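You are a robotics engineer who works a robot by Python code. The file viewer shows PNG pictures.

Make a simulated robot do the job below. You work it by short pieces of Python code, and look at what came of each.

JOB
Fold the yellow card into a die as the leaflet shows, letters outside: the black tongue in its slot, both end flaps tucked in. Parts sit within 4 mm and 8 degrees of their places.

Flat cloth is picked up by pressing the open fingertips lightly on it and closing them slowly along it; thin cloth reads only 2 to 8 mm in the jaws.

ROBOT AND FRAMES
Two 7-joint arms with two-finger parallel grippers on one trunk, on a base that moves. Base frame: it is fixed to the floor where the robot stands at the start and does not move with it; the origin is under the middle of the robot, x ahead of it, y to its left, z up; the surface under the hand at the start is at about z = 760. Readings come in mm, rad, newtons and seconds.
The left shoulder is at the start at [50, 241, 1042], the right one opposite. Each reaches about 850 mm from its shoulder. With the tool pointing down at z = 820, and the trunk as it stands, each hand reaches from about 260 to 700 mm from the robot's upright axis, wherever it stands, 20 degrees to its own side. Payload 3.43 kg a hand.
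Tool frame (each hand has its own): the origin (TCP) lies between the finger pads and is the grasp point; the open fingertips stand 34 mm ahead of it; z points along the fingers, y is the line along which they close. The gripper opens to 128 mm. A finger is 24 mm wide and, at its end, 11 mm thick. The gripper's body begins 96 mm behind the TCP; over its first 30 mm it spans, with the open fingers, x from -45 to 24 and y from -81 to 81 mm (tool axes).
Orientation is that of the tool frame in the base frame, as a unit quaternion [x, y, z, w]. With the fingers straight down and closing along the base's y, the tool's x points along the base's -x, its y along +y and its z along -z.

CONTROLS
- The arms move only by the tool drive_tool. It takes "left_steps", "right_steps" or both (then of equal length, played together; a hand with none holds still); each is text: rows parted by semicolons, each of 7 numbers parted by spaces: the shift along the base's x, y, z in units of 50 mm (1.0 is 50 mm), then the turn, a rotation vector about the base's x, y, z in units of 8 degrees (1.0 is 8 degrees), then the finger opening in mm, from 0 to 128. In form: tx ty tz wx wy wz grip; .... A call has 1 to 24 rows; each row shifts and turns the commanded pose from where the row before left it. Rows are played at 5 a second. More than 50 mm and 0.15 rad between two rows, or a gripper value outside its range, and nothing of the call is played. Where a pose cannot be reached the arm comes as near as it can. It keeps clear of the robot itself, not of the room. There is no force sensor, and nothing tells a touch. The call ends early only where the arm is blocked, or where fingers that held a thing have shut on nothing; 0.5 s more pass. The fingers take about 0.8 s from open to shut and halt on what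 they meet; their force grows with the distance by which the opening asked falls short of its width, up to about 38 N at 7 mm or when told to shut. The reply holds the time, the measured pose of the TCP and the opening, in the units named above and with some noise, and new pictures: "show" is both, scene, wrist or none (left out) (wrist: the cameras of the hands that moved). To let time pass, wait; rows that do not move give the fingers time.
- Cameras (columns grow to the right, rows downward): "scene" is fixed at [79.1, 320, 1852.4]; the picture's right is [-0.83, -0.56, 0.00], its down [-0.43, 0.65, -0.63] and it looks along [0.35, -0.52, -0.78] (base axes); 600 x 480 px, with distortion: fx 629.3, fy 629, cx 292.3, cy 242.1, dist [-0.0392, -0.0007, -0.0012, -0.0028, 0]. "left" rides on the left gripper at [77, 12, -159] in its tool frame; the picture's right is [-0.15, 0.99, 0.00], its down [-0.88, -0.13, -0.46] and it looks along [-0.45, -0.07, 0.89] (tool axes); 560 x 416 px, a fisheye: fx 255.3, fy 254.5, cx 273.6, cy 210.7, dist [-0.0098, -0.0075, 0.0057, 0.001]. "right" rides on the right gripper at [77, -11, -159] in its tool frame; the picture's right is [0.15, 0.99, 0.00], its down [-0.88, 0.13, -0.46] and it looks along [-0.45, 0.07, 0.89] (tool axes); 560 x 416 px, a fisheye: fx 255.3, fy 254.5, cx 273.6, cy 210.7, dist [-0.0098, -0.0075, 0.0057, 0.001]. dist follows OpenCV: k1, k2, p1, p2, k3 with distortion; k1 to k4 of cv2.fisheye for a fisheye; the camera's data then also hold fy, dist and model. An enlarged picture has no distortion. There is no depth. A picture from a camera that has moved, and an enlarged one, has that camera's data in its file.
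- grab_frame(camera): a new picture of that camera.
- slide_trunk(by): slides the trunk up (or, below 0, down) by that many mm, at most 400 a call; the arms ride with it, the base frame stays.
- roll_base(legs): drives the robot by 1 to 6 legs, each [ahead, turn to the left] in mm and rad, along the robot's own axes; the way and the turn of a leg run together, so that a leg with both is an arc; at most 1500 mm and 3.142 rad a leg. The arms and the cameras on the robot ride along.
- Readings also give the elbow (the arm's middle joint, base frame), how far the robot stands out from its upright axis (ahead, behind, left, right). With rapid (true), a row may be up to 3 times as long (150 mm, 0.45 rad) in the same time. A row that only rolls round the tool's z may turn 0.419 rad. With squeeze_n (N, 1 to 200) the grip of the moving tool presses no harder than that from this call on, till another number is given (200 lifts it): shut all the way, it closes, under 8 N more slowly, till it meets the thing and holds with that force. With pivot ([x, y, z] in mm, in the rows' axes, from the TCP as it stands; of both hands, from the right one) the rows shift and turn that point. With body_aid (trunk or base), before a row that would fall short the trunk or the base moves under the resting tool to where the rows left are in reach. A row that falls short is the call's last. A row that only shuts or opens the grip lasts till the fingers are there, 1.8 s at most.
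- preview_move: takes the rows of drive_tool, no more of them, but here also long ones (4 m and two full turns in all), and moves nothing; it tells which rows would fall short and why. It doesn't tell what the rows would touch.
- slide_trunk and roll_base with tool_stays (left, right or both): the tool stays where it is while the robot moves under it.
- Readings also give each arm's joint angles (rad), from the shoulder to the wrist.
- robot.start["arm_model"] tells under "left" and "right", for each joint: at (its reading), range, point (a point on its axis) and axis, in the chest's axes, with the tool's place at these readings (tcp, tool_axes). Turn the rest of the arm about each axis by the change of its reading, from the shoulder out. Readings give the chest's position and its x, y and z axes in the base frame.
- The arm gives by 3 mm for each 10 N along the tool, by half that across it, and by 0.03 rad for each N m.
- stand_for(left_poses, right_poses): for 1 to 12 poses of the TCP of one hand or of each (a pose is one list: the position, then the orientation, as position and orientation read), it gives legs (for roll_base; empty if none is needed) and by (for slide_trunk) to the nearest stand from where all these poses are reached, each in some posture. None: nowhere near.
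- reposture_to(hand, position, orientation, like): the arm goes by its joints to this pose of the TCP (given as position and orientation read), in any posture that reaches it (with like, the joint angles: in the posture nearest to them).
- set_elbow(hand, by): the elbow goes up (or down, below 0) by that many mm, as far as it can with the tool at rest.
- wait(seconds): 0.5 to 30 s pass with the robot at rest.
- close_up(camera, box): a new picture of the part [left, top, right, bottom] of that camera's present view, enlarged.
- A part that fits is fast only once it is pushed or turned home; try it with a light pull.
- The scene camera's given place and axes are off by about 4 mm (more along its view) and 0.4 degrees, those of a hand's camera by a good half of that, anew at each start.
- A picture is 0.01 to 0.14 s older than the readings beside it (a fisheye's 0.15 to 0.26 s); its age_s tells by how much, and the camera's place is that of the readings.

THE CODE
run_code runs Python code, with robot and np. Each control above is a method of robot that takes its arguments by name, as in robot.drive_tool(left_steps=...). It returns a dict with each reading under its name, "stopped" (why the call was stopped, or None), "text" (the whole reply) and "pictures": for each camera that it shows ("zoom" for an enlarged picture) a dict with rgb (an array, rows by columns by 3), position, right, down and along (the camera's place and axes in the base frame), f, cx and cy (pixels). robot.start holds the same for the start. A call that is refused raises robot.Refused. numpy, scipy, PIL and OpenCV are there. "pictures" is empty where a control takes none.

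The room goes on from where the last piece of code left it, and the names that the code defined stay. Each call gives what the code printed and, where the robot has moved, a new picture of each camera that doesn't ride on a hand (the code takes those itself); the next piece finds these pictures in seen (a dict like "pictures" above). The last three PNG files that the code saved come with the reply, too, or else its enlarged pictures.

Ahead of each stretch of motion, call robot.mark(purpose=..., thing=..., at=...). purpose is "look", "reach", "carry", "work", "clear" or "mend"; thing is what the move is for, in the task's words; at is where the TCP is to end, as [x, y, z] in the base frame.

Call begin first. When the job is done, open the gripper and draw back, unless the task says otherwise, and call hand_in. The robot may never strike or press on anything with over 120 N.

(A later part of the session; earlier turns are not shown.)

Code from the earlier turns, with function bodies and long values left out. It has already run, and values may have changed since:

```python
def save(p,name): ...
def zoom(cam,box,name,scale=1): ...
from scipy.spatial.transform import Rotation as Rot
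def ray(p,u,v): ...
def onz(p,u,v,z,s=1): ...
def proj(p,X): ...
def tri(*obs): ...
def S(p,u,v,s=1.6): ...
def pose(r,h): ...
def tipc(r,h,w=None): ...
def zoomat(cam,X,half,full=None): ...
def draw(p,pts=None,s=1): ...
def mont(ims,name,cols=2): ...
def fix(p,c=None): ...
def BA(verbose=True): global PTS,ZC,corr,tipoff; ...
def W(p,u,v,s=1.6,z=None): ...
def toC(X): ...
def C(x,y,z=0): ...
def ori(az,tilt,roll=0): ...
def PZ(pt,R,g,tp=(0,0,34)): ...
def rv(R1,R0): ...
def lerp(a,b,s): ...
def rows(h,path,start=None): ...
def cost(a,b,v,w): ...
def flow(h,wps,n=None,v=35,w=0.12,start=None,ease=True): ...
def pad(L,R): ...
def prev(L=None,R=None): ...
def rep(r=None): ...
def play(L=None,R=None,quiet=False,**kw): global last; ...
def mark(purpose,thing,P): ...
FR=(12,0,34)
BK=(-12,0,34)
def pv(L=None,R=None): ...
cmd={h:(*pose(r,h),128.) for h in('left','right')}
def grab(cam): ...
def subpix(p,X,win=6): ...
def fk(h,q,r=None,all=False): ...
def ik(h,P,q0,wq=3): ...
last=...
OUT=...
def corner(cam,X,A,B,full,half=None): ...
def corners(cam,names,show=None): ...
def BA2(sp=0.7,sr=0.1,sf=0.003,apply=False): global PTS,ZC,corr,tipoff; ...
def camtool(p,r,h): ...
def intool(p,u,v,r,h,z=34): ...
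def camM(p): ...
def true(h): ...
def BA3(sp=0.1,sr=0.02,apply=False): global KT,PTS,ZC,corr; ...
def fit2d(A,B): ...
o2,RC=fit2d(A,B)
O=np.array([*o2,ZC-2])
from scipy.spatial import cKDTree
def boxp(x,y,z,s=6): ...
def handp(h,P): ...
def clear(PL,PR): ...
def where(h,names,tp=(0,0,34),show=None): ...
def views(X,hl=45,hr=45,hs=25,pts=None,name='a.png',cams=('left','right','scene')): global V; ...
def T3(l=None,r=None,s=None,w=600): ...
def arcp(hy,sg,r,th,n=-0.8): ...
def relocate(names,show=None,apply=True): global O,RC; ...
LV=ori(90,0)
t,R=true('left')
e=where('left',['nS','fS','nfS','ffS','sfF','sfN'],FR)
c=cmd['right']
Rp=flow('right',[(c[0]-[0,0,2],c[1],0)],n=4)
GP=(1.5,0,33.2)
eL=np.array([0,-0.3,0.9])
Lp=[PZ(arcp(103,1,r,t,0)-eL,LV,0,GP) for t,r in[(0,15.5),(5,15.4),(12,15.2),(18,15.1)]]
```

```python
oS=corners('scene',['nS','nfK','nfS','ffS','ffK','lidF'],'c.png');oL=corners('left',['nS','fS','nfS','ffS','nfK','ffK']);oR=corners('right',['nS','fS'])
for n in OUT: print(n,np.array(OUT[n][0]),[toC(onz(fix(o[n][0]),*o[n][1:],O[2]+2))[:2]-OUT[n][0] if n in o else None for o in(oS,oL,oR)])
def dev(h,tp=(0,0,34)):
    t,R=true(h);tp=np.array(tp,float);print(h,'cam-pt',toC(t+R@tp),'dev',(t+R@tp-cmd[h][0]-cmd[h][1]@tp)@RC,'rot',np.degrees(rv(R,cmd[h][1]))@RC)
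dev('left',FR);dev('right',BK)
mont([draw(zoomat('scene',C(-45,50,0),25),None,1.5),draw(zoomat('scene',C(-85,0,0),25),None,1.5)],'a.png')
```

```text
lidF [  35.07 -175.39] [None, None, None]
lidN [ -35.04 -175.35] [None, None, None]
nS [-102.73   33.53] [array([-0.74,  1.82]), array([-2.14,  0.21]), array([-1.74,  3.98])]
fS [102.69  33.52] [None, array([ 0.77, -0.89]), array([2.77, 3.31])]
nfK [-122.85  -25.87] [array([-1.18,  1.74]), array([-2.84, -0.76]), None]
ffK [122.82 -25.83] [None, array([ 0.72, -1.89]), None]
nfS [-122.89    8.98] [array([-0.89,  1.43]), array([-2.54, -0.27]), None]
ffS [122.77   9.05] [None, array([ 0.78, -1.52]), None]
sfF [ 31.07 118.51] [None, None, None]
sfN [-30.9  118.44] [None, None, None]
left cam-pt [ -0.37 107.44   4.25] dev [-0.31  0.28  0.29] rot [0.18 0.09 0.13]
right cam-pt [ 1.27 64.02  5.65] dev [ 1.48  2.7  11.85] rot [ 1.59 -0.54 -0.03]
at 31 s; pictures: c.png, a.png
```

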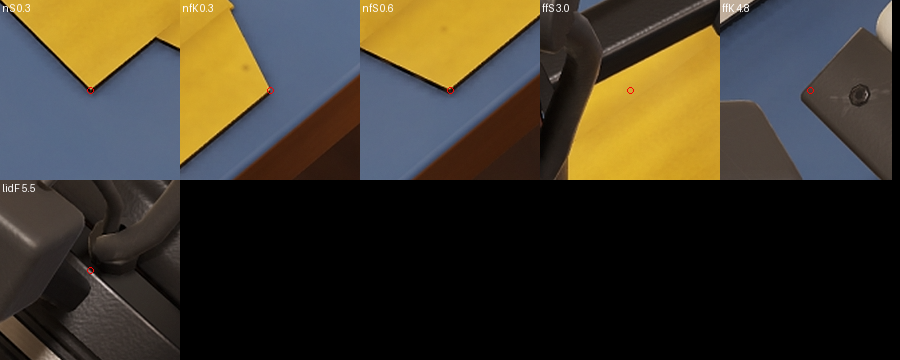

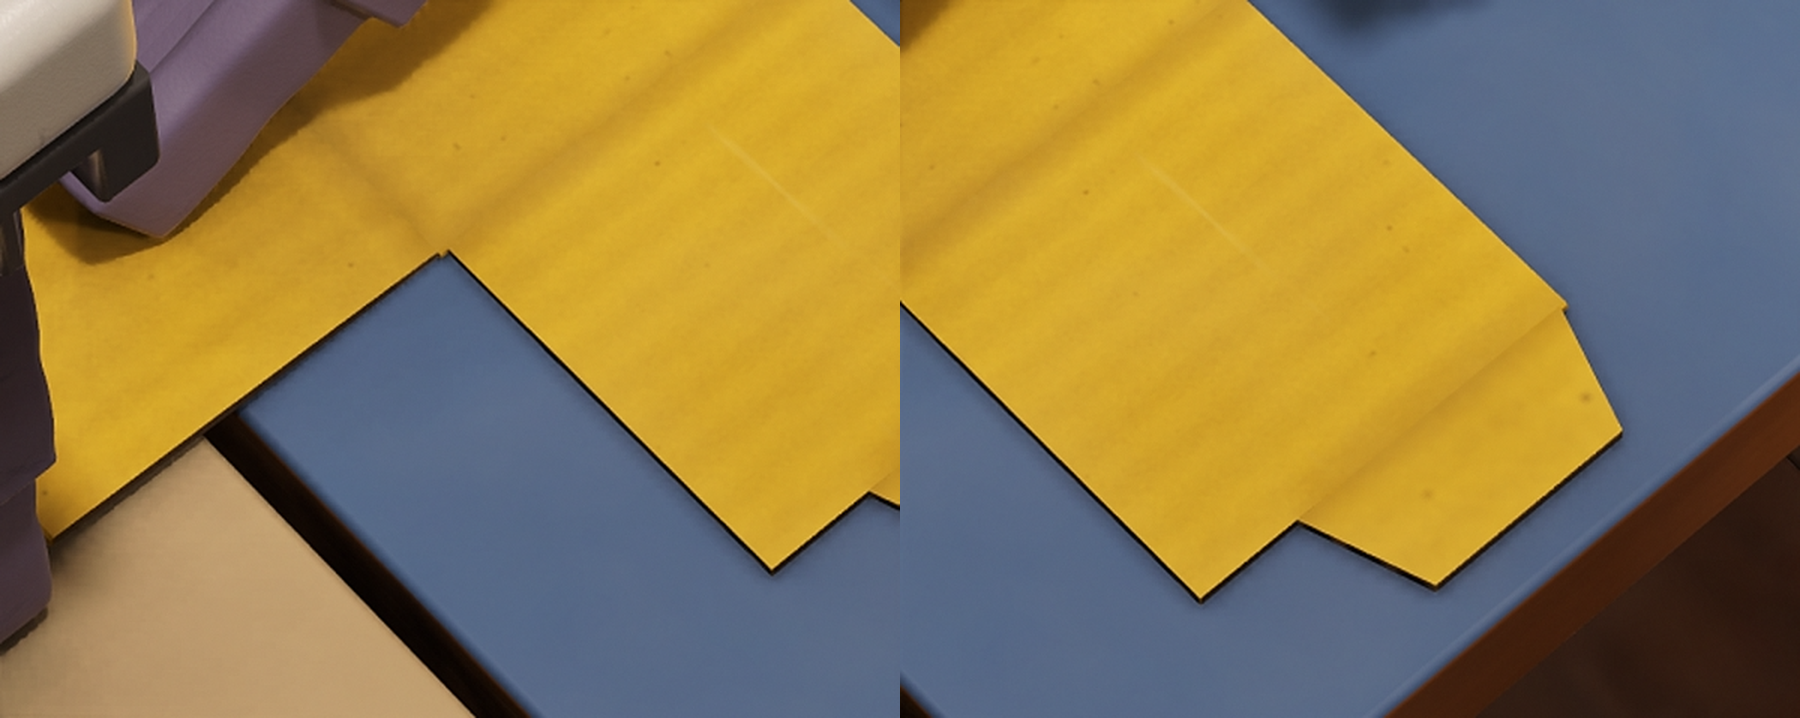

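```python
relocate(['nS','nfK','nfS'],apply=False)
O=O+RC@np.array([-0.9,1.6,0])
where('left',['nS','fS','nfS','ffS','nfK','ffK'],FR);where('right',['nS','fS'],BK)
mont([draw(grab('left'),None,1.5),draw(grab('right'),None,1.5)],'a.png')
print(last['text'])
```

```text
card moved [-0.98  1.13  0.  ] -0.28 res 0.23 ['nS', 'nfK', 'nfS']
left pt [  0.11 107.75   1.57] minus cmd [-0.73  2.19 -2.4 ] shift [-0.22  1.74 -2.73] [ 0.03 -0.04  0.29] n 6 res 1.0
right pt [ 0.97 62.52  1.93] minus cmd [0.29 2.8  8.13] shift [-1.02  0.09 -3.71] [-0.01 -0.04  0.14] n 2 res 0.2
t: 30.8
left_position: [537.6, -86.3, 796.9]
left_orientation: [-0.618, 0.786, 0.0, 0.002]
left_gripper_width: 61.2
left_joint angles: [1.911, 0.314, -2.15, 1.367, -1.131, 1.21, -0.562]
left_elbow: [432.6, 175.1, 1132.0]
right_position: [518.0, -164.7, 790.1]
right_orientation: [0.685, 0.519, 0.41, -0.306]
right_gripper_width: 0.1
right_joint angles: [1.197, 0.419, -1.37, 1.141, -0.859, 0.988, -1.358]
right_elbow: [174.0, -442.9, 937.4]
left joints allow a turn about the tool's z of: [2.443, -3.665]
trunk travel left (down, up): [-213.0, 188.0]
robot x, y, heading: [0.7, 1.9, -0.376]
stands out: [620.0, 280.0, 395.0, 418.0]
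chest position: [-1.5, 0.9, 1041.2]
chest axes: [[0.9311, -0.3648, 0.0004], [0.3648, 0.9311, 0.0], [-0.0004, 0.0001, 1.0]]
at 31 s; pictures: a.png
```

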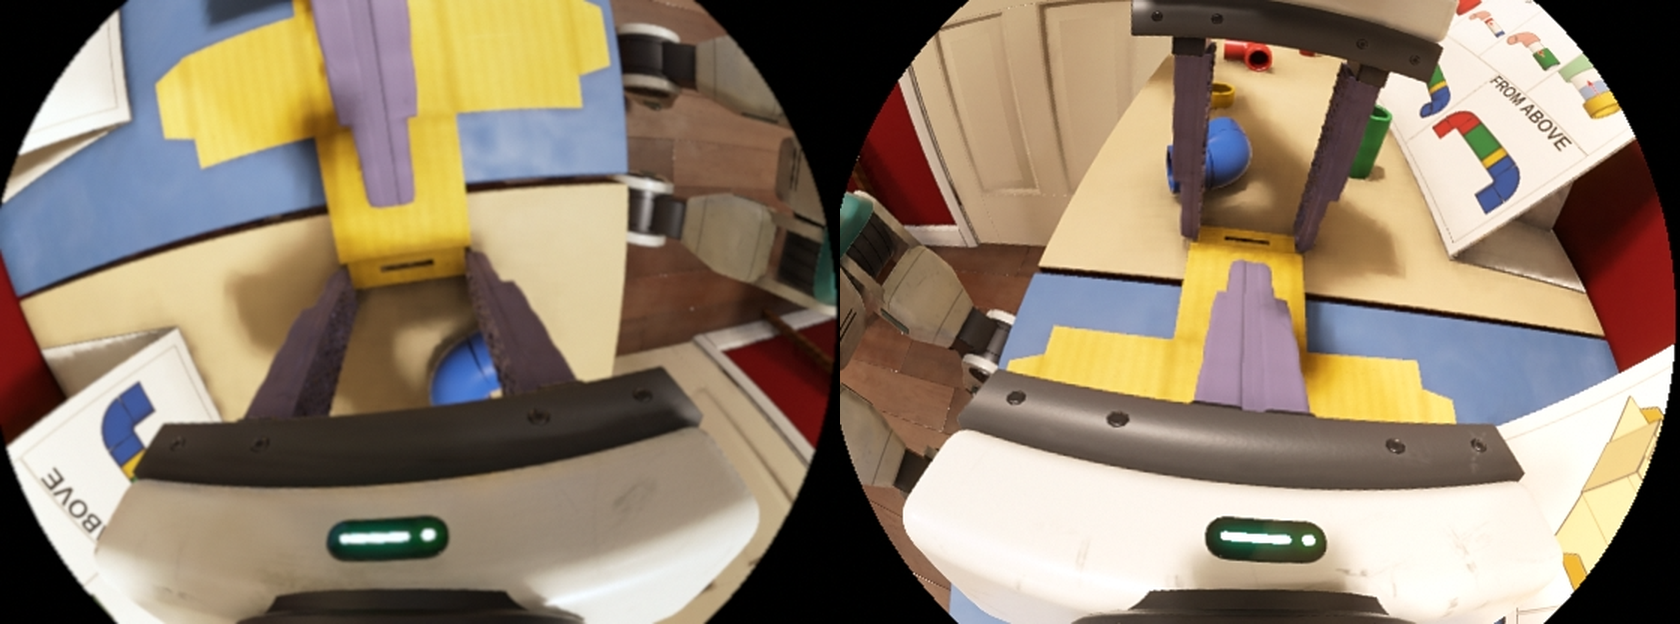

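```python
LV=ori(70,-1);TPL=(12,35.5,34)
c=cmd['left']
Lp=[(c[0],c[1],71.)]
Lp+=flow('left',[PZ((-22,116,7),ori(83,0),71,TPL),PZ((0,121.5,6),LV,71,TPL),PZ((0,121.5,-2),LV,71,TPL)],n=9,start=Lp[-1],v=5,w=1)
print(clear(PZ((0,90,8),LV,71,TPL),cmd['right']))
mark('mend','slot flap',Lp[-1])
play(Lp)
relocate(['nS','nfK','nfS','sfN'],'c.png',apply=False)
where('left',['nS','fS','nfS','ffS','nfK','ffK'],TPL);where('right',['nS','fS'],BK)
views(C(0,105,5),60,45,25)
```

```text
{'all': np.float64(18.0), 'body': np.float64(37.0), 'zL': np.float64(138.0), 'zR': np.float64(30.0)}
left tip [ 39.44 120.78   1.76] err [1.98 0.15 3.55] rot [-0.15 -0.03 -0.13] g 71.1 q [ 1.83  0.27 -2.09  1.16 -1.16  1.28 -1.02]
right tip [ 2.89 66.72 12.69] err [1.95 1.01 8.5 ] rot [ 1.4  -0.41  0.01] g 0.1 q [ 1.2   0.42 -1.37  1.14 -0.86  0.99 -1.36]
card moved [-0.09 -0.69  0.  ] -0.63 res 0.2 ['nS', 'nfK', 'nfS', 'sfN']
left pt [ -1.28 122.29   2.6 ] minus cmd [-1.28  0.79  4.6 ] shift [-2.89  0.99  0.25] [0.06 0.13 0.55] n 4 res 0.9
right pt [ 0.38 62.41  0.95] minus cmd [-0.31  2.69  7.15] shift [ 0.25  0.07 -2.91] [-0.01 -0.09  0.28] n 2 res 0.3
at 33 s; pictures: scene, c.png, a.png
```

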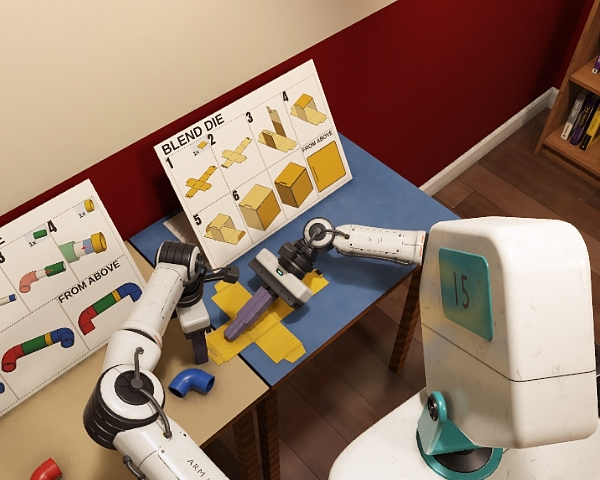

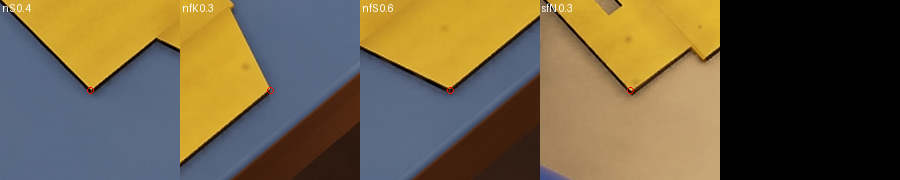

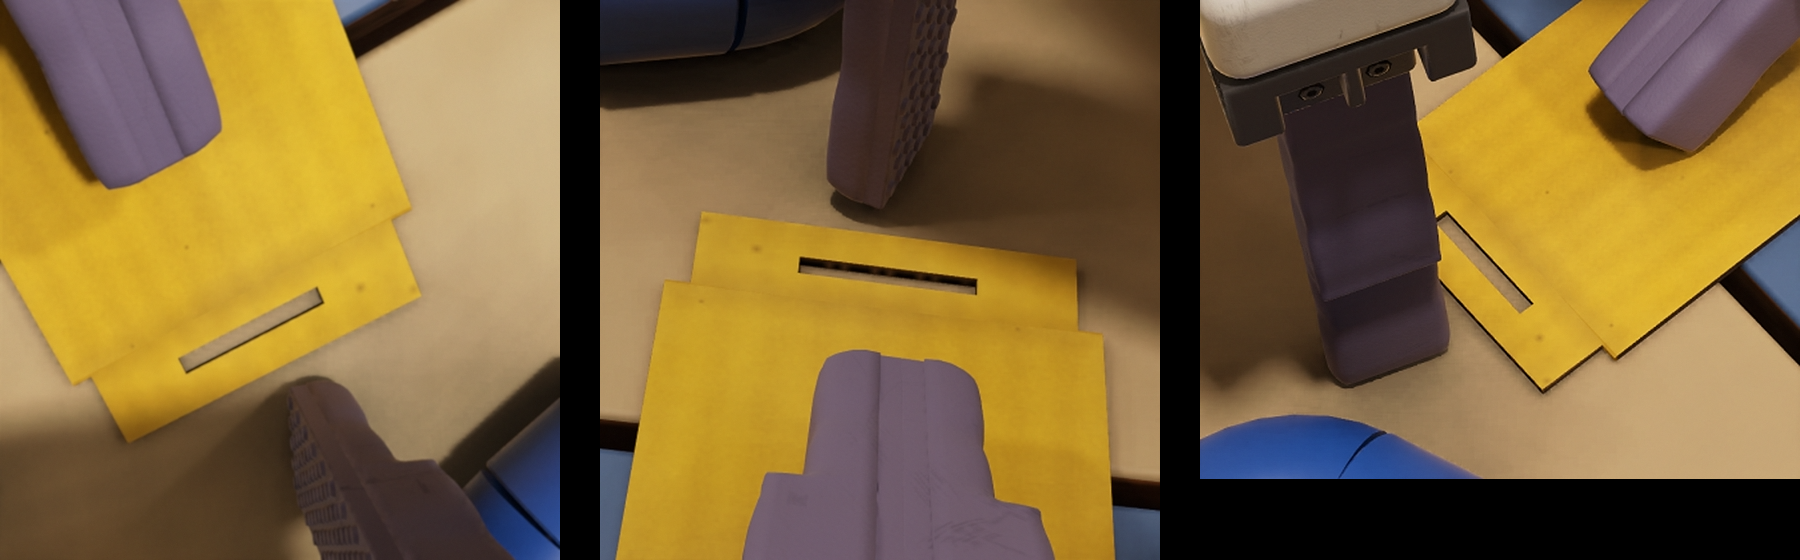

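```python
relocate(['nS','nfK','nfS','sfN','fS'],'c.png')
where('left',['nS','fS','nfS','ffS','ffK','sfF','sfN'],TPL,'b.png');where('right',['nS','fS','sfF','sfN'],BK)
dev('left',TPL)
mont([draw(grab('left'),None,1.5),draw(zoomat('right',C(30,110,0),80),None,1.5)],'a.png')
```

```text
card moved [ 0.02 -0.52  0.  ] -0.55 res 0.31 ['nS', 'nfK', 'nfS', 'sfN', 'fS']
left pt [ -1.09 122.29   2.62] minus cmd [0.1  0.28 4.62] shift [-1.78  0.49  0.29] [ 0.04  0.26 -0.02] n 6 res 0.7
right pt [ 0.61 62.38  0.84] minus cmd [0.52 2.13 7.04] shift [ 0.59 -0.04 -2.74] [-0.12  0.06 -0.14] n 4 res 0.6
left cam-pt [  1.55 121.66   2.28] dev [ 2.74 -0.36  4.28] rot [-0.19 -0.09 -0.07]
at 33 s; pictures: c.png, b.png, a.png
```

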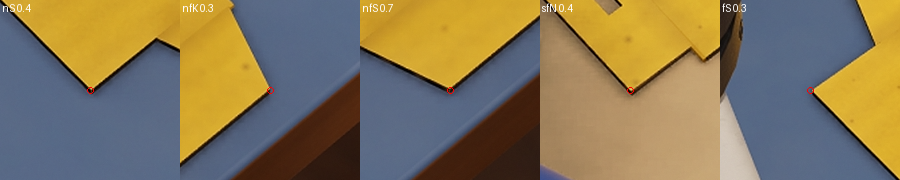

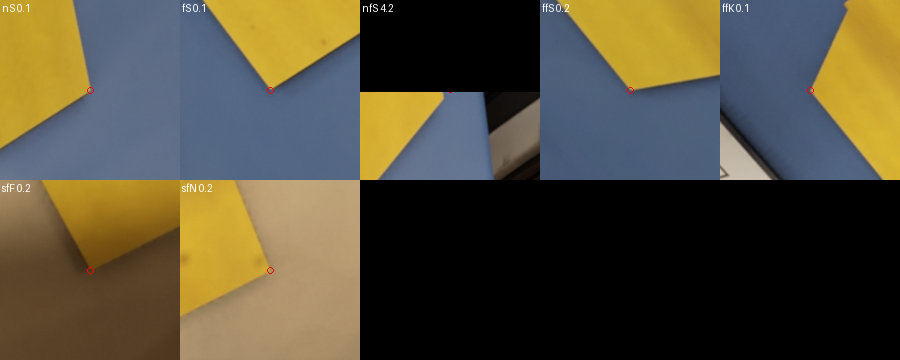

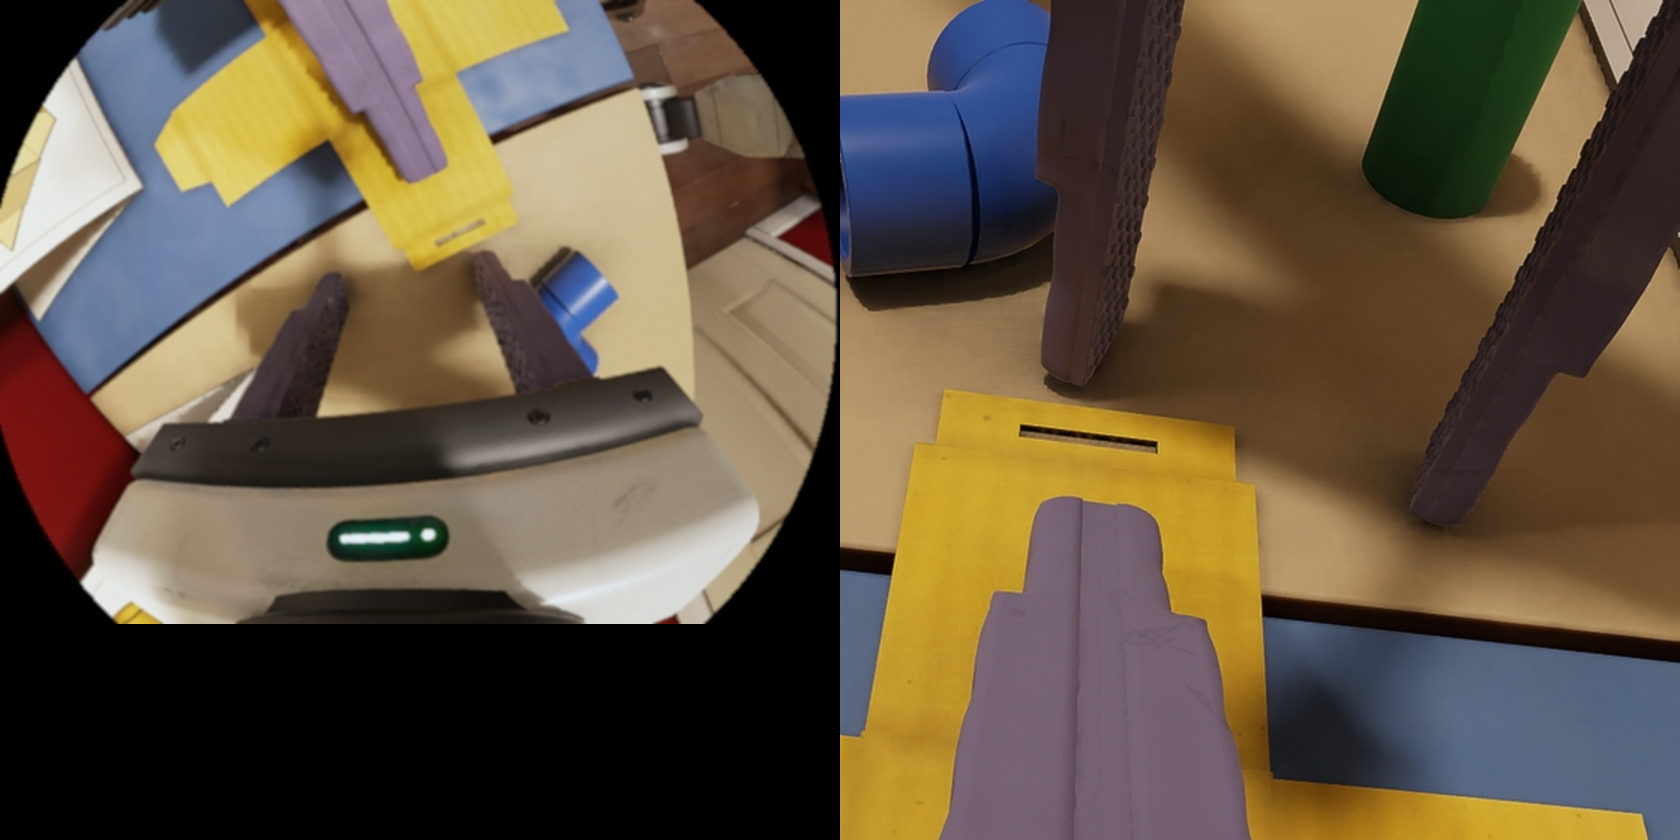

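```python
def sh(h,d,g=None,P=None):
    c=P or cmd[h];return (c[0]+RC@np.array(d,float),c[1],c[2] if g is None else float(g))
NL=['nS','fS','ffS','ffK','sfF','sfN']
Lp=[sh('left',(0.5,-0.5,-2.5)),sh('left',(1,-1.5,-4))]
mark('mend','slot flap',Lp[-1]);play(Lp,quiet=True);where('left',NL,TPL);dev('left',TPL)
Lp=[sh('left',(0,-2.3,0)),sh('left',(0,-4.5,0)),sh('left',(0,-6,0))]
mark('work','slot flap',Lp[-1]);play(Lp);relocate(['nS','nfK','nfS','sfN'],apply=False);where('left',NL,TPL);dev('left',TPL)
views(C(0,115,5),30,30,25)
```

```text
left pt [ -0.14 122.28  -0.77] minus cmd [0.05 1.76 5.23] shift [-1.19  0.54 -3.04] [0.02 0.15 0.04] n 6 res 0.6
left cam-pt [  1.59 121.68   2.24] dev [1.78 1.16 8.24] rot [-0.22 -0.09 -0.04]
left tip [ 39.26 119.87   2.37] err [1.98 5.86 8.16] rot [ 0.41 -0.14  0.29] g 70.3 q [ 1.82  0.25 -2.09  1.13 -1.16  1.29 -1.01]
right tip [-0.37 67.35 13.39] err [-0.65  1.1   9.2 ] rot [ 1.4  -0.4   0.01] g 0.1 q [ 1.2   0.42 -1.37  1.14 -0.86  0.99 -1.36]
card moved [-0.11 -0.18  0.  ] -0.07 res 0.37 ['nS', 'nfK', 'nfS', 'sfN']
left pt [  0.45 121.61  -0.68] minus cmd [0.63 7.09 5.32] shift [-1.64  1.1  -2.47] [-0.02  0.11 -0.1 ] n 6 res 1.0
left cam-pt [  2.31 120.6    1.83] dev [2.5  6.08 7.83] rot [ 0.32 -0.2   0.35]
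at 35 s; pictures: scene, a.png
```

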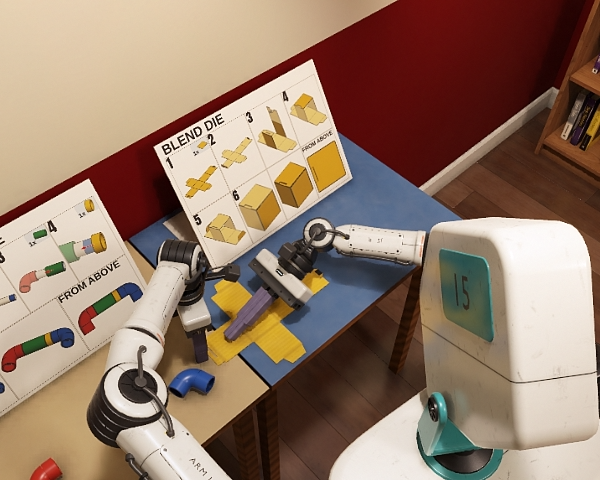

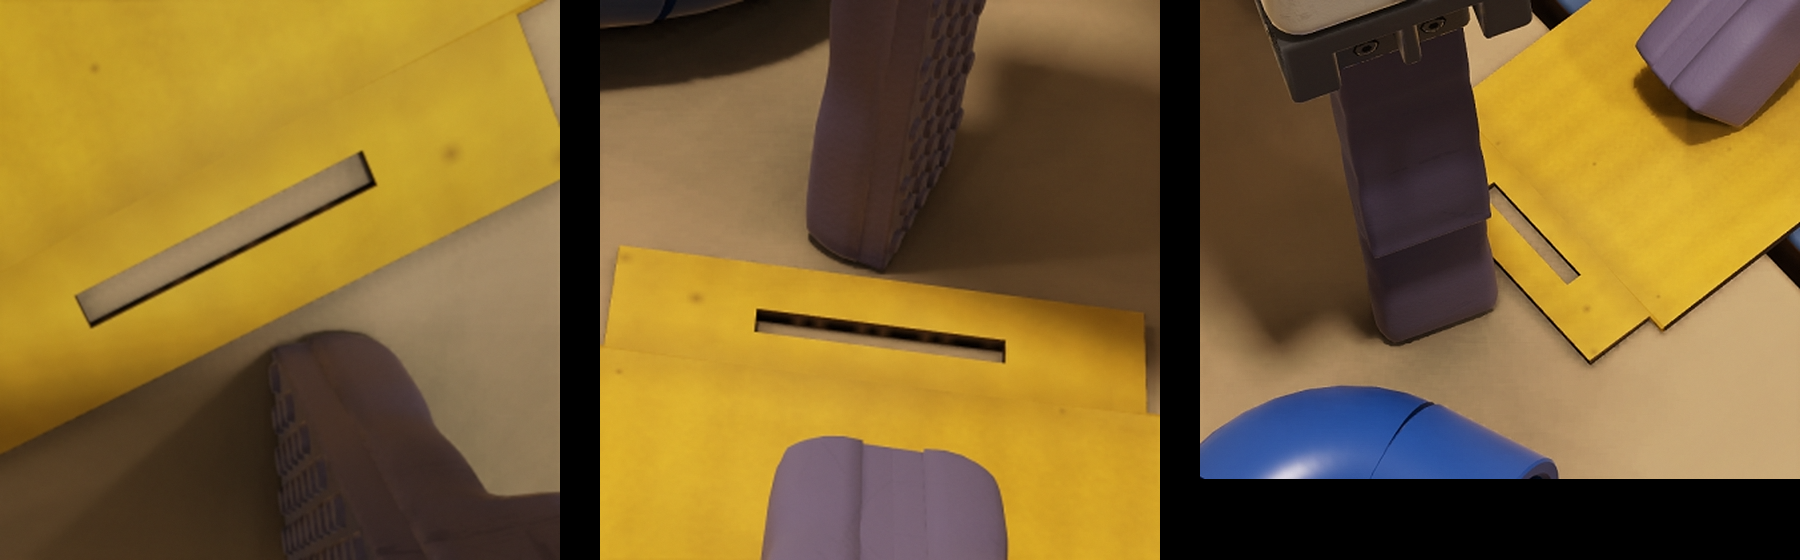

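```python
Lp=[sh('left',(0,0,2.5)),sh('left',(0,-0.7,4.2)),sh('left',(0,-1.5,4.6))];Lp+=[Lp[-1]]*2
mark('work','slot flap',Lp[-1]);play(Lp);relocate(['nS','nfK','nfS','sfN'],apply=True);where('left',NL,TPL);dev('left',TPL);where('right',['nS','fS','sfF','sfN'],BK)
views(C(0,115,5),30,30,25)
```

```text
left tip [ 39.93 114.08   1.76] err [2.65 1.57 2.95] rot [ 0.09 -0.12 -0.03] g 71.5 q [ 1.82  0.24 -2.09  1.13 -1.16  1.29 -1.02]
right tip [ 0.12 67.01 13.32] err [-0.16  0.77  9.12] rot [ 1.26 -0.41  0.  ] g 0.1 q [ 1.2   0.42 -1.37  1.14 -0.86  0.99 -1.36]
card moved [ 0.24 -3.05  0.  ] 0.72 res 0.15 ['nS', 'nfK', 'nfS', 'sfN']
left pt [  2.99 118.71  -0.54] minus cmd [1.97 2.65 0.86] shift [ 0.3   0.66 -2.23] [ 0.01  0.01 -0.01] n 6 res 0.9
left cam-pt [  2.72 118.01   1.67] dev [1.7  1.94 3.07] rot [ 0.27 -0.08 -0.05]
right pt [ 0.71 65.37  1.14] minus cmd [0.08 2.07 7.34] shift [-0.23  0.81 -3.41] [-0.02  0.04 -0.08] n 4 res 0.7
at 36 s; pictures: scene, a.png
```

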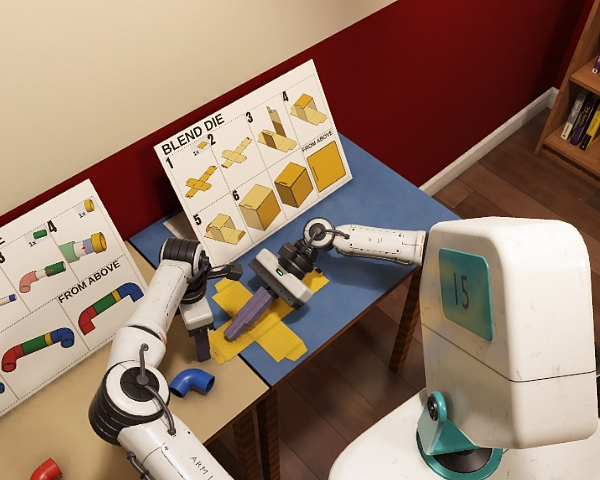

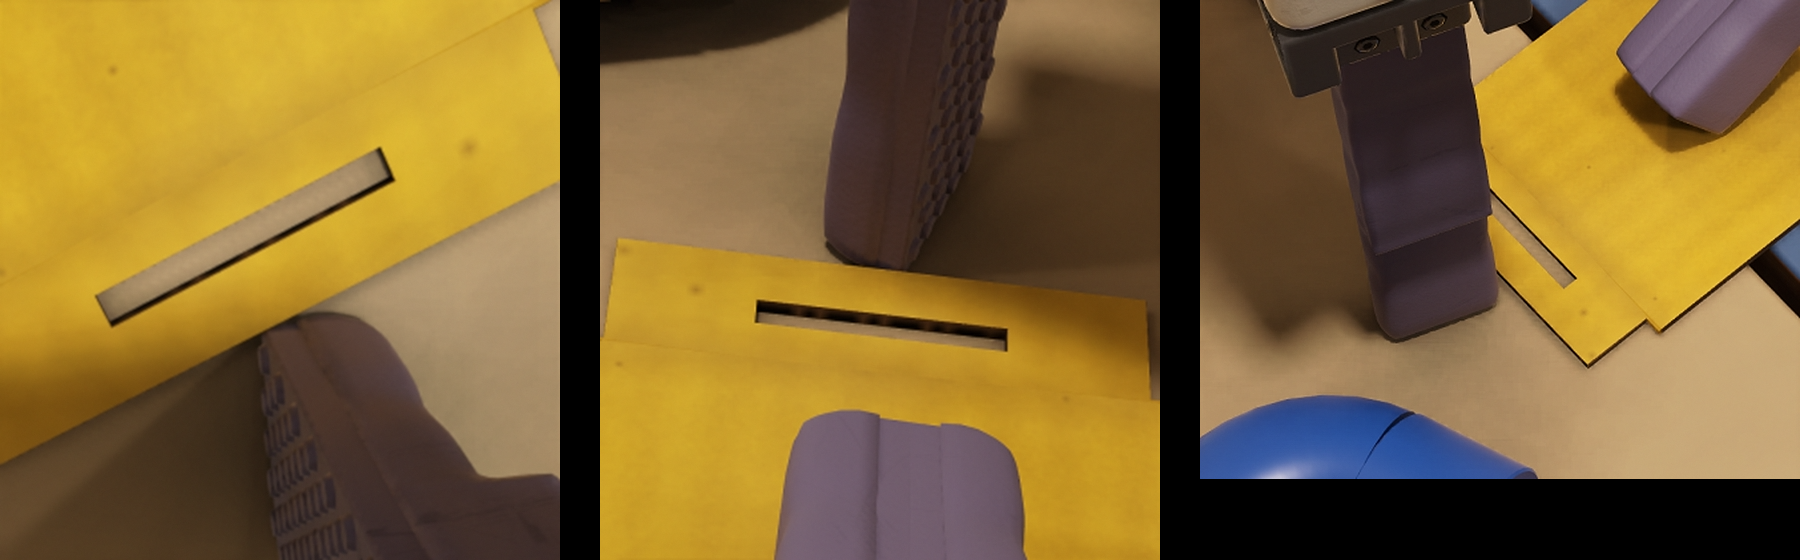

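```python
x0=toC(cmd['left'][0]+cmd['left'][1]@np.array(TPL))[0]
Lp=[PZ(arcp(103,1,r,t)+[x0,0,-0.6],cmd['left'][1],71,TPL) for t,r in[(0,13),(5,12.9),(12,12.8),(20,12.7),(28,12.6),(35,12.5)]];Lp+=[Lp[-1]]
mark('work','slot flap',Lp[-1]);play(Lp);where('left',NL[:4],TPL)
views(C(0,110,5),30,35,25)
```

```text
left tip [ 39.52 111.58   8.56] err [ 1.04 -1.14  1.43] rot [-0.22  0.22 -0.12] g 71.5 q [ 1.83  0.23 -2.08  1.12 -1.15  1.31 -1.01]
right tip [ 1.64 71.24 12.31] err [0.74 1.95 8.11] rot [ 1.44 -0.37 -0.06] g 0.1 q [ 1.2   0.42 -1.37  1.14 -0.86  0.99 -1.36]
left pt [  2.75 115.82   6.28] minus cmd [ 1.73  2.12 -0.63] shift [ 0.03  3.61 -3.17] [ 0.02 -0.01 -0.92] n 4 res 0.9
at 37 s; pictures: scene, a.png
```

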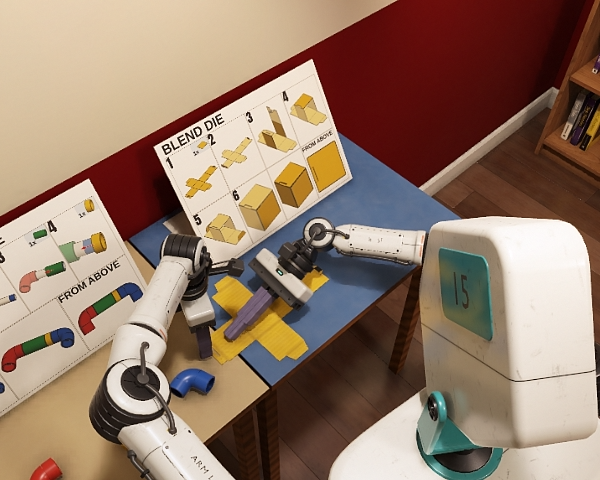

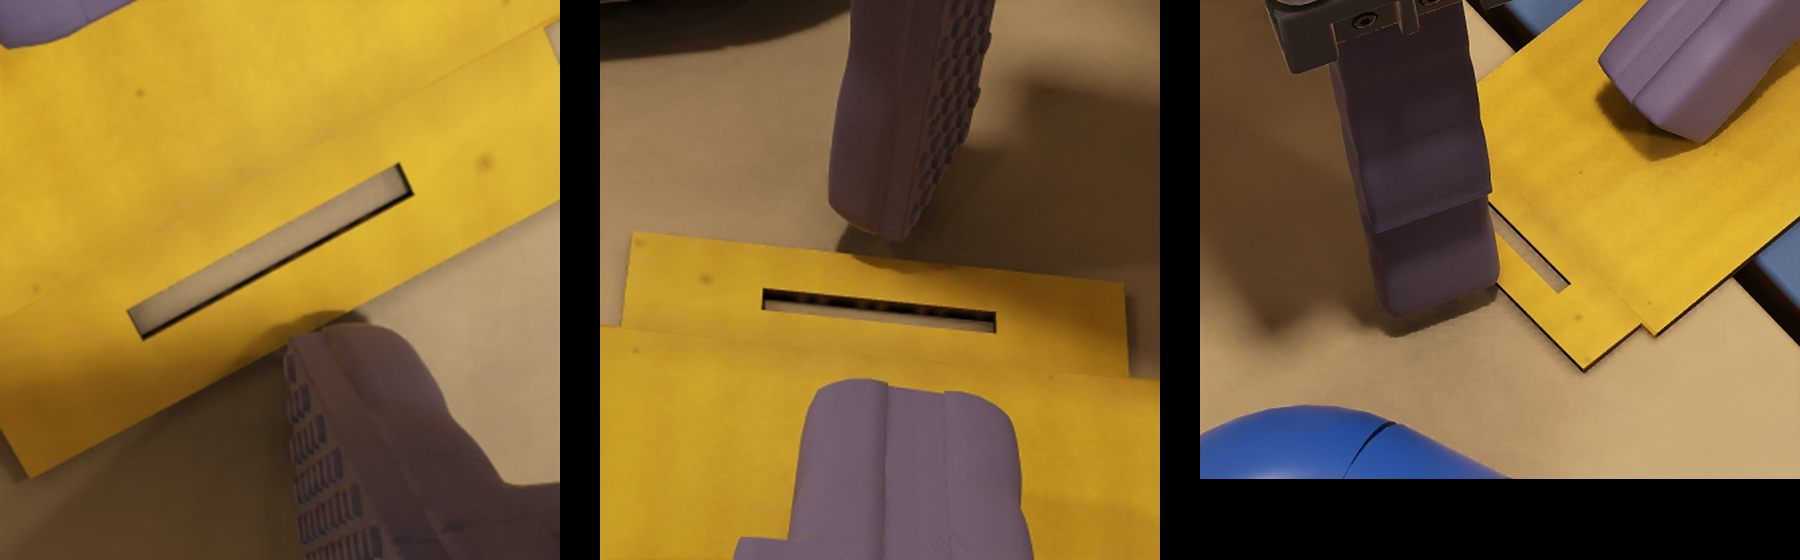

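```python
relocate(['nS','nfK','nfS','sfN','fS'],'a.png');relocate(['nS','nfK','nfS','sfN','fS'],'a.png')
def rotP(P,pt,deg,ax=(1,0,0)):
    R=Rot.from_rotvec(RC@np.array(ax,float)*np.radians(deg)).as_matrix();c=C(*pt);return (c+R@(P[0]-c),R@P[1],P[2])
RP=PZ((0,70,-1.2),ori(-90,0),84)
for y,z,t in[(150,60,35),(150,60,45),(170,70,30),(190,70,25),(200,70,15)]:
    print(y,z,t,clear(PZ((0,y,z),ori(90,t),0,FR),RP))
RP2=rotP(RP,(0,35,0),45)
for t in(10,15,20,25): print(t,clear(PZ((0,72,53),ori(90,t),0,FR),(RP2[0],RP2[1],70)))
print(pv([PZ((0,170,70),ori(90,35),0,FR)],[PZ((0,70,15),ori(-90,0),84),RP,RP2]))
```

```text
card moved [ 0.77 -2.05  0.  ] 0.92 res 0.46 ['nS', 'nfK', 'nfS', 'sfN', 'fS']
card moved [ 0.02 -0.02  0.  ] 0.0 res 0.46 ['nS', 'nfK', 'nfS', 'sfN', 'fS']
150 60 35 {'all': np.float64(26.0), 'body': np.float64(26.0), 'zL': np.float64(134.0), 'zR': np.float64(129.0)}
150 60 45 {'all': np.float64(52.0), 'body': np.float64(52.0), 'zL': np.float64(112.0), 'zR': np.float64(129.0)}
170 70 30 {'all': np.float64(34.0), 'body': np.float64(34.0), 'zL': np.float64(154.0), 'zR': np.float64(129.0)}
190 70 25 {'all': np.float64(37.0), 'body': np.float64(37.0), 'zL': np.float64(164.0), 'zR': np.float64(129.0)}
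200 70 15 {'all': np.float64(19.0), 'body': np.float64(19.0), 'zL': np.float64(181.0), 'zR': np.float64(129.0)}
10 {'all': np.float64(28.0), 'body': np.float64(28.0), 'zL': np.float64(171.0), 'zR': np.float64(84.0)}
15 {'all': np.float64(29.0), 'body': np.float64(45.0), 'zL': np.float64(164.0), 'zR': np.float64(84.0)}
20 {'all': np.float64(29.0), 'body': np.float64(62.0), 'zL': np.float64(156.0), 'zR': np.float64(84.0)}
25 {'all': np.float64(29.0), 'body': np.float64(79.0), 'zL': np.float64(147.0), 'zR': np.float64(84.0)}
every row is in reach
at 37 s; pictures: scene, a.png
```

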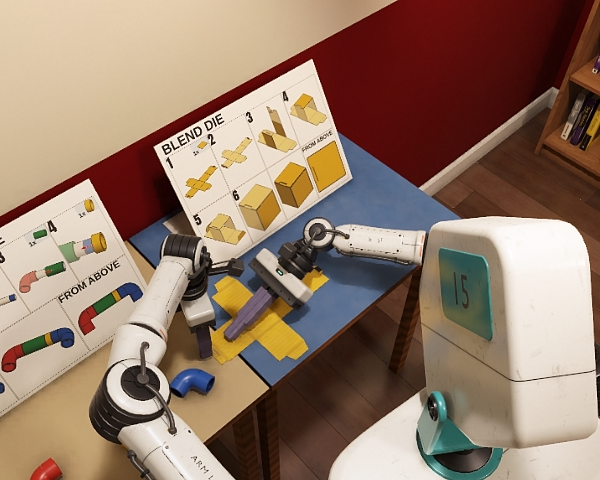

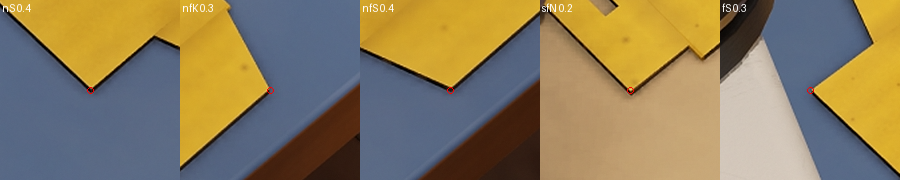

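```python
O0,RC0=np.array([508.63,-201.16,758.84]),Rot.from_euler('z',-13.81,degrees=True).as_matrix()
OBS=np.vstack([boxp((-64,5),(143,218),(0,34)),boxp((85,125),(205,245),(0,80))])@RC0.T+O0
def chk(L,R,extra=None):
    L=L or [cmd['left']];R=R or [cmd['right']];L,R=pad(L,R);c=[clear(a,b) for a,b in zip(L,R)]
    t=cKDTree(OBS);H=[[handp(h,P)[0] for P in Q] for h,Q in(('left',L),('right',R))]
    lf=min((144+((p-O0)@RC0)[:,2]*0.3-((p-O0)@RC0)[:,0]).min() for Q in H for p in Q)
    print({k:float(min(x[k] for x in c)) for k in c[0]},'pipes',round(min(t.query(p)[0].min() for p in H[0])),'leaflet',round(lf),'rows',len(L))
RP=PZ((0,66,-1.5),ori(-90,0),84)
Lp=flow('left',[PZ((20,125,40),ori(82,12),30,FR),PZ((0,158,65),ori(90,35),0,FR)],n=9)
Rp=flow('right',[PZ((0,66,22),ori(-91,54),20),PZ((0,66,12),ori(-90,0),84)],n=11)
Rp+=flow('right',[RP],n=3,start=Rp[-1]);Rp+=[RP]
chk(Lp,Rp)
mark('mend','slot wall',RP);play(Lp,Rp,squeeze_n=20)
where('right',['sfF','sfN']);dev('right')
views(C(0,70,0),70,70,30)
```

```text
{'all': 37.0, 'body': 37.0, 'zL': 139.0, 'zR': 52.0} pipes 1 leaflet 60 rows 15
left tip [  1.79 167.16  59.07] err [ 1.79 -0.67  0.95] rot [-0.18  0.08 -0.04] g 0.0 q [ 1.82  0.91 -1.94  1.59 -0.92  0.99 -0.96]
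right tip [-0.1  66.37  4.06] err [-0.1   0.37  5.56] rot [ 1.07 -0.13  0.14] g 83.8 q [ 1.68 -0.14 -1.84  0.86 -1.29  1.41 -0.77]
right pt [ 0.09 66.99  2.93] minus cmd [0.09 0.99 4.43] shift [ 0.21 -2.17 -1.18] [-0.01 -0.   -0.02] n 2 res 0.1
right cam-pt [-0.1  69.21  4.09] dev [-0.1   3.21  5.59] rot [ 1.19 -0.18  0.2 ]
at 40 s; pictures: scene, a.png
```

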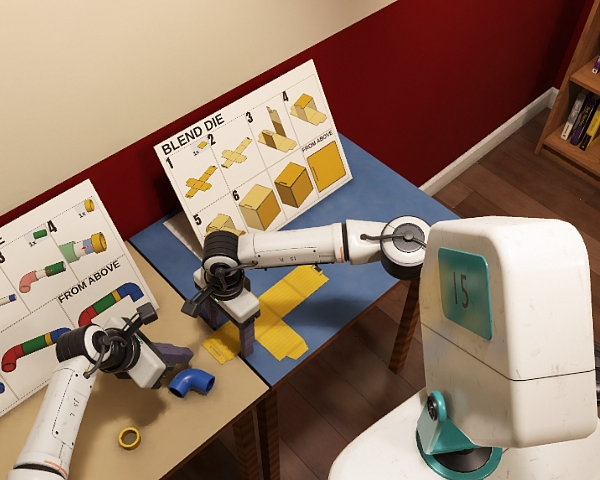

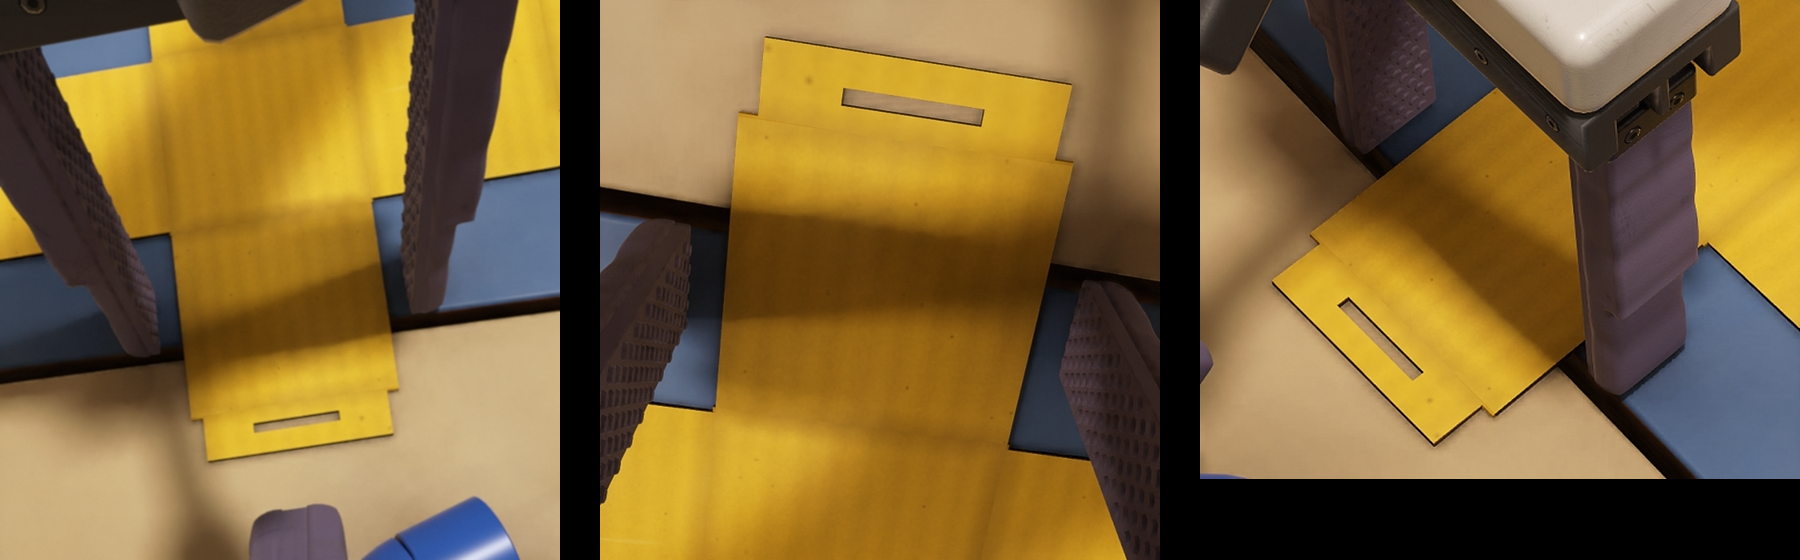

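```python
def rebase(h,e,rot,tp=(0,0,34)):
    c=cmd[h];tp=np.array(tp,float);X=c[0]+c[1]@tp+RC@np.array(e,float);R=Rot.from_rotvec(RC@np.radians(rot)).as_matrix()@c[1];cmd[h]=(X-R@tp,R,c[2])
rebase('right',(0.1,1.2,4.6),(1.1,-0.18,0.15))
RP=PZ((0,65,-1.6),ori(-90,0),84)
Rp=flow('right',[RP],n=2)
mark('reach','slot wall',RP);play(None,Rp+[sh('right',(0,0,0),0,RP)]*2)
where('right',['sfF','sfN']);dev('right');relocate(['nS','nfK','nfS','sfN','sfF'])
views(C(0,70,0),70,70,30)
```

```text
left tip [  1.6  167.12  59.17] err [ 1.6  -0.71  1.05] rot [-0.18  0.08 -0.04] g 0.0 q [ 1.82  0.91 -1.94  1.59 -0.92  0.99 -0.96]
right tip [ 0.97 64.9   1.06] err [ 0.97 -0.1   2.66] rot [-0.07 -0.09 -0.11] g 69.0 q [ 1.68 -0.15 -1.85  0.84 -1.3   1.43 -0.77]
right pt [ 0.36 65.03 -1.02] minus cmd [0.36 0.03 0.58] shift [ 0.48 -1.3  -1.65] [-0.01 -0.01 -0.03] n 2 res 0.2
right cam-pt [-0.1  66.36  0.61] dev [-0.1   1.36  2.21] rot [-0.09 -0.01  0.01]
card moved [-0.29 -0.44  0.  ] 0.04 res 0.33 ['nS', 'nfK', 'nfS', 'sfN', 'sfF']
at 42 s; pictures: scene, a.png
```

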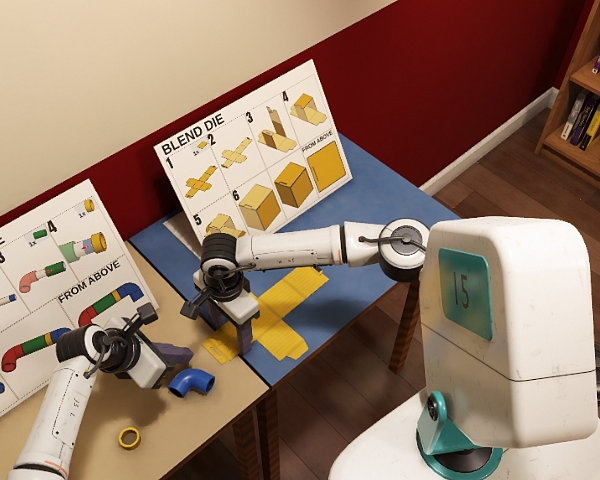

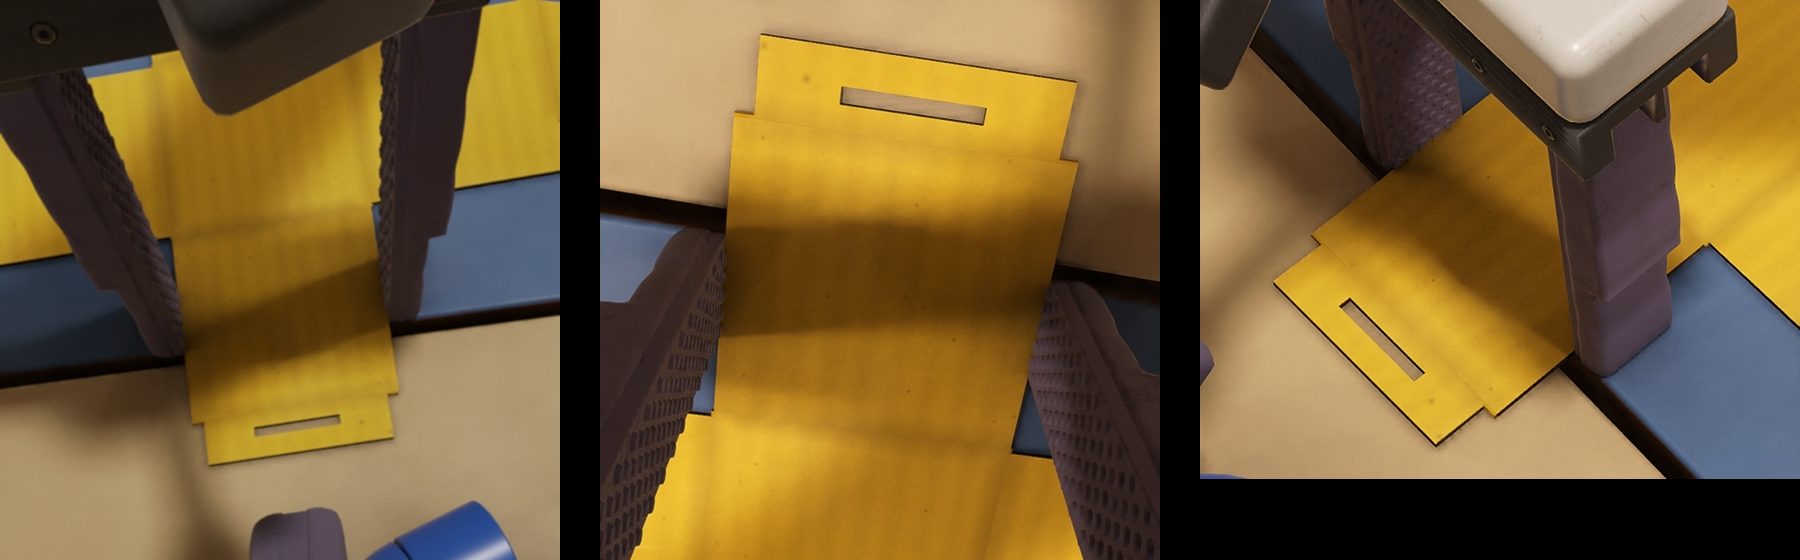

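```python
def ease(n): 
    s=np.arange(1,n+1)/n;return s-0.3*np.sin(2*np.pi*s)/(2*np.pi)
R0=cmd['right']
Rp=[sh('right',(0,0,1.8*min(1,3*s)),None,rotP(R0,(0,35,0),45*s)) for s in ease(9)]
LV=ori(90,18)
Lp=[cmd['left']]*3+flow('left',[PZ((0,104,54),LV,0,FR)],n=7)
Lp+=[Lp[-1]]
chk(Lp,Rp)
mark('work','slot wall',Rp[-1]);play(Lp,Rp)
views(C(0,70,35),80,80,40)
```

```text
{'all': 44.0, 'body': 52.0, 'zL': 139.0, 'zR': 82.0} pipes 14 leaflet 83 rows 11
left tip [  1.43 115.68  51.34] err [1.43 0.26 1.05] rot [-0.12  0.22 -0.25] g 0.0 q [ 1.94  0.57 -2.04  1.51 -1.04  1.08 -0.66]
right tip [ 1.53 56.42 24.  ] err [ 1.2  -1.23  1.81] rot [-0.27  0.02  0.04] g 69.0 q [ 1.42  0.37 -1.52  1.14 -0.99  1.1  -1.15]
at 45 s; pictures: scene, a.png
```

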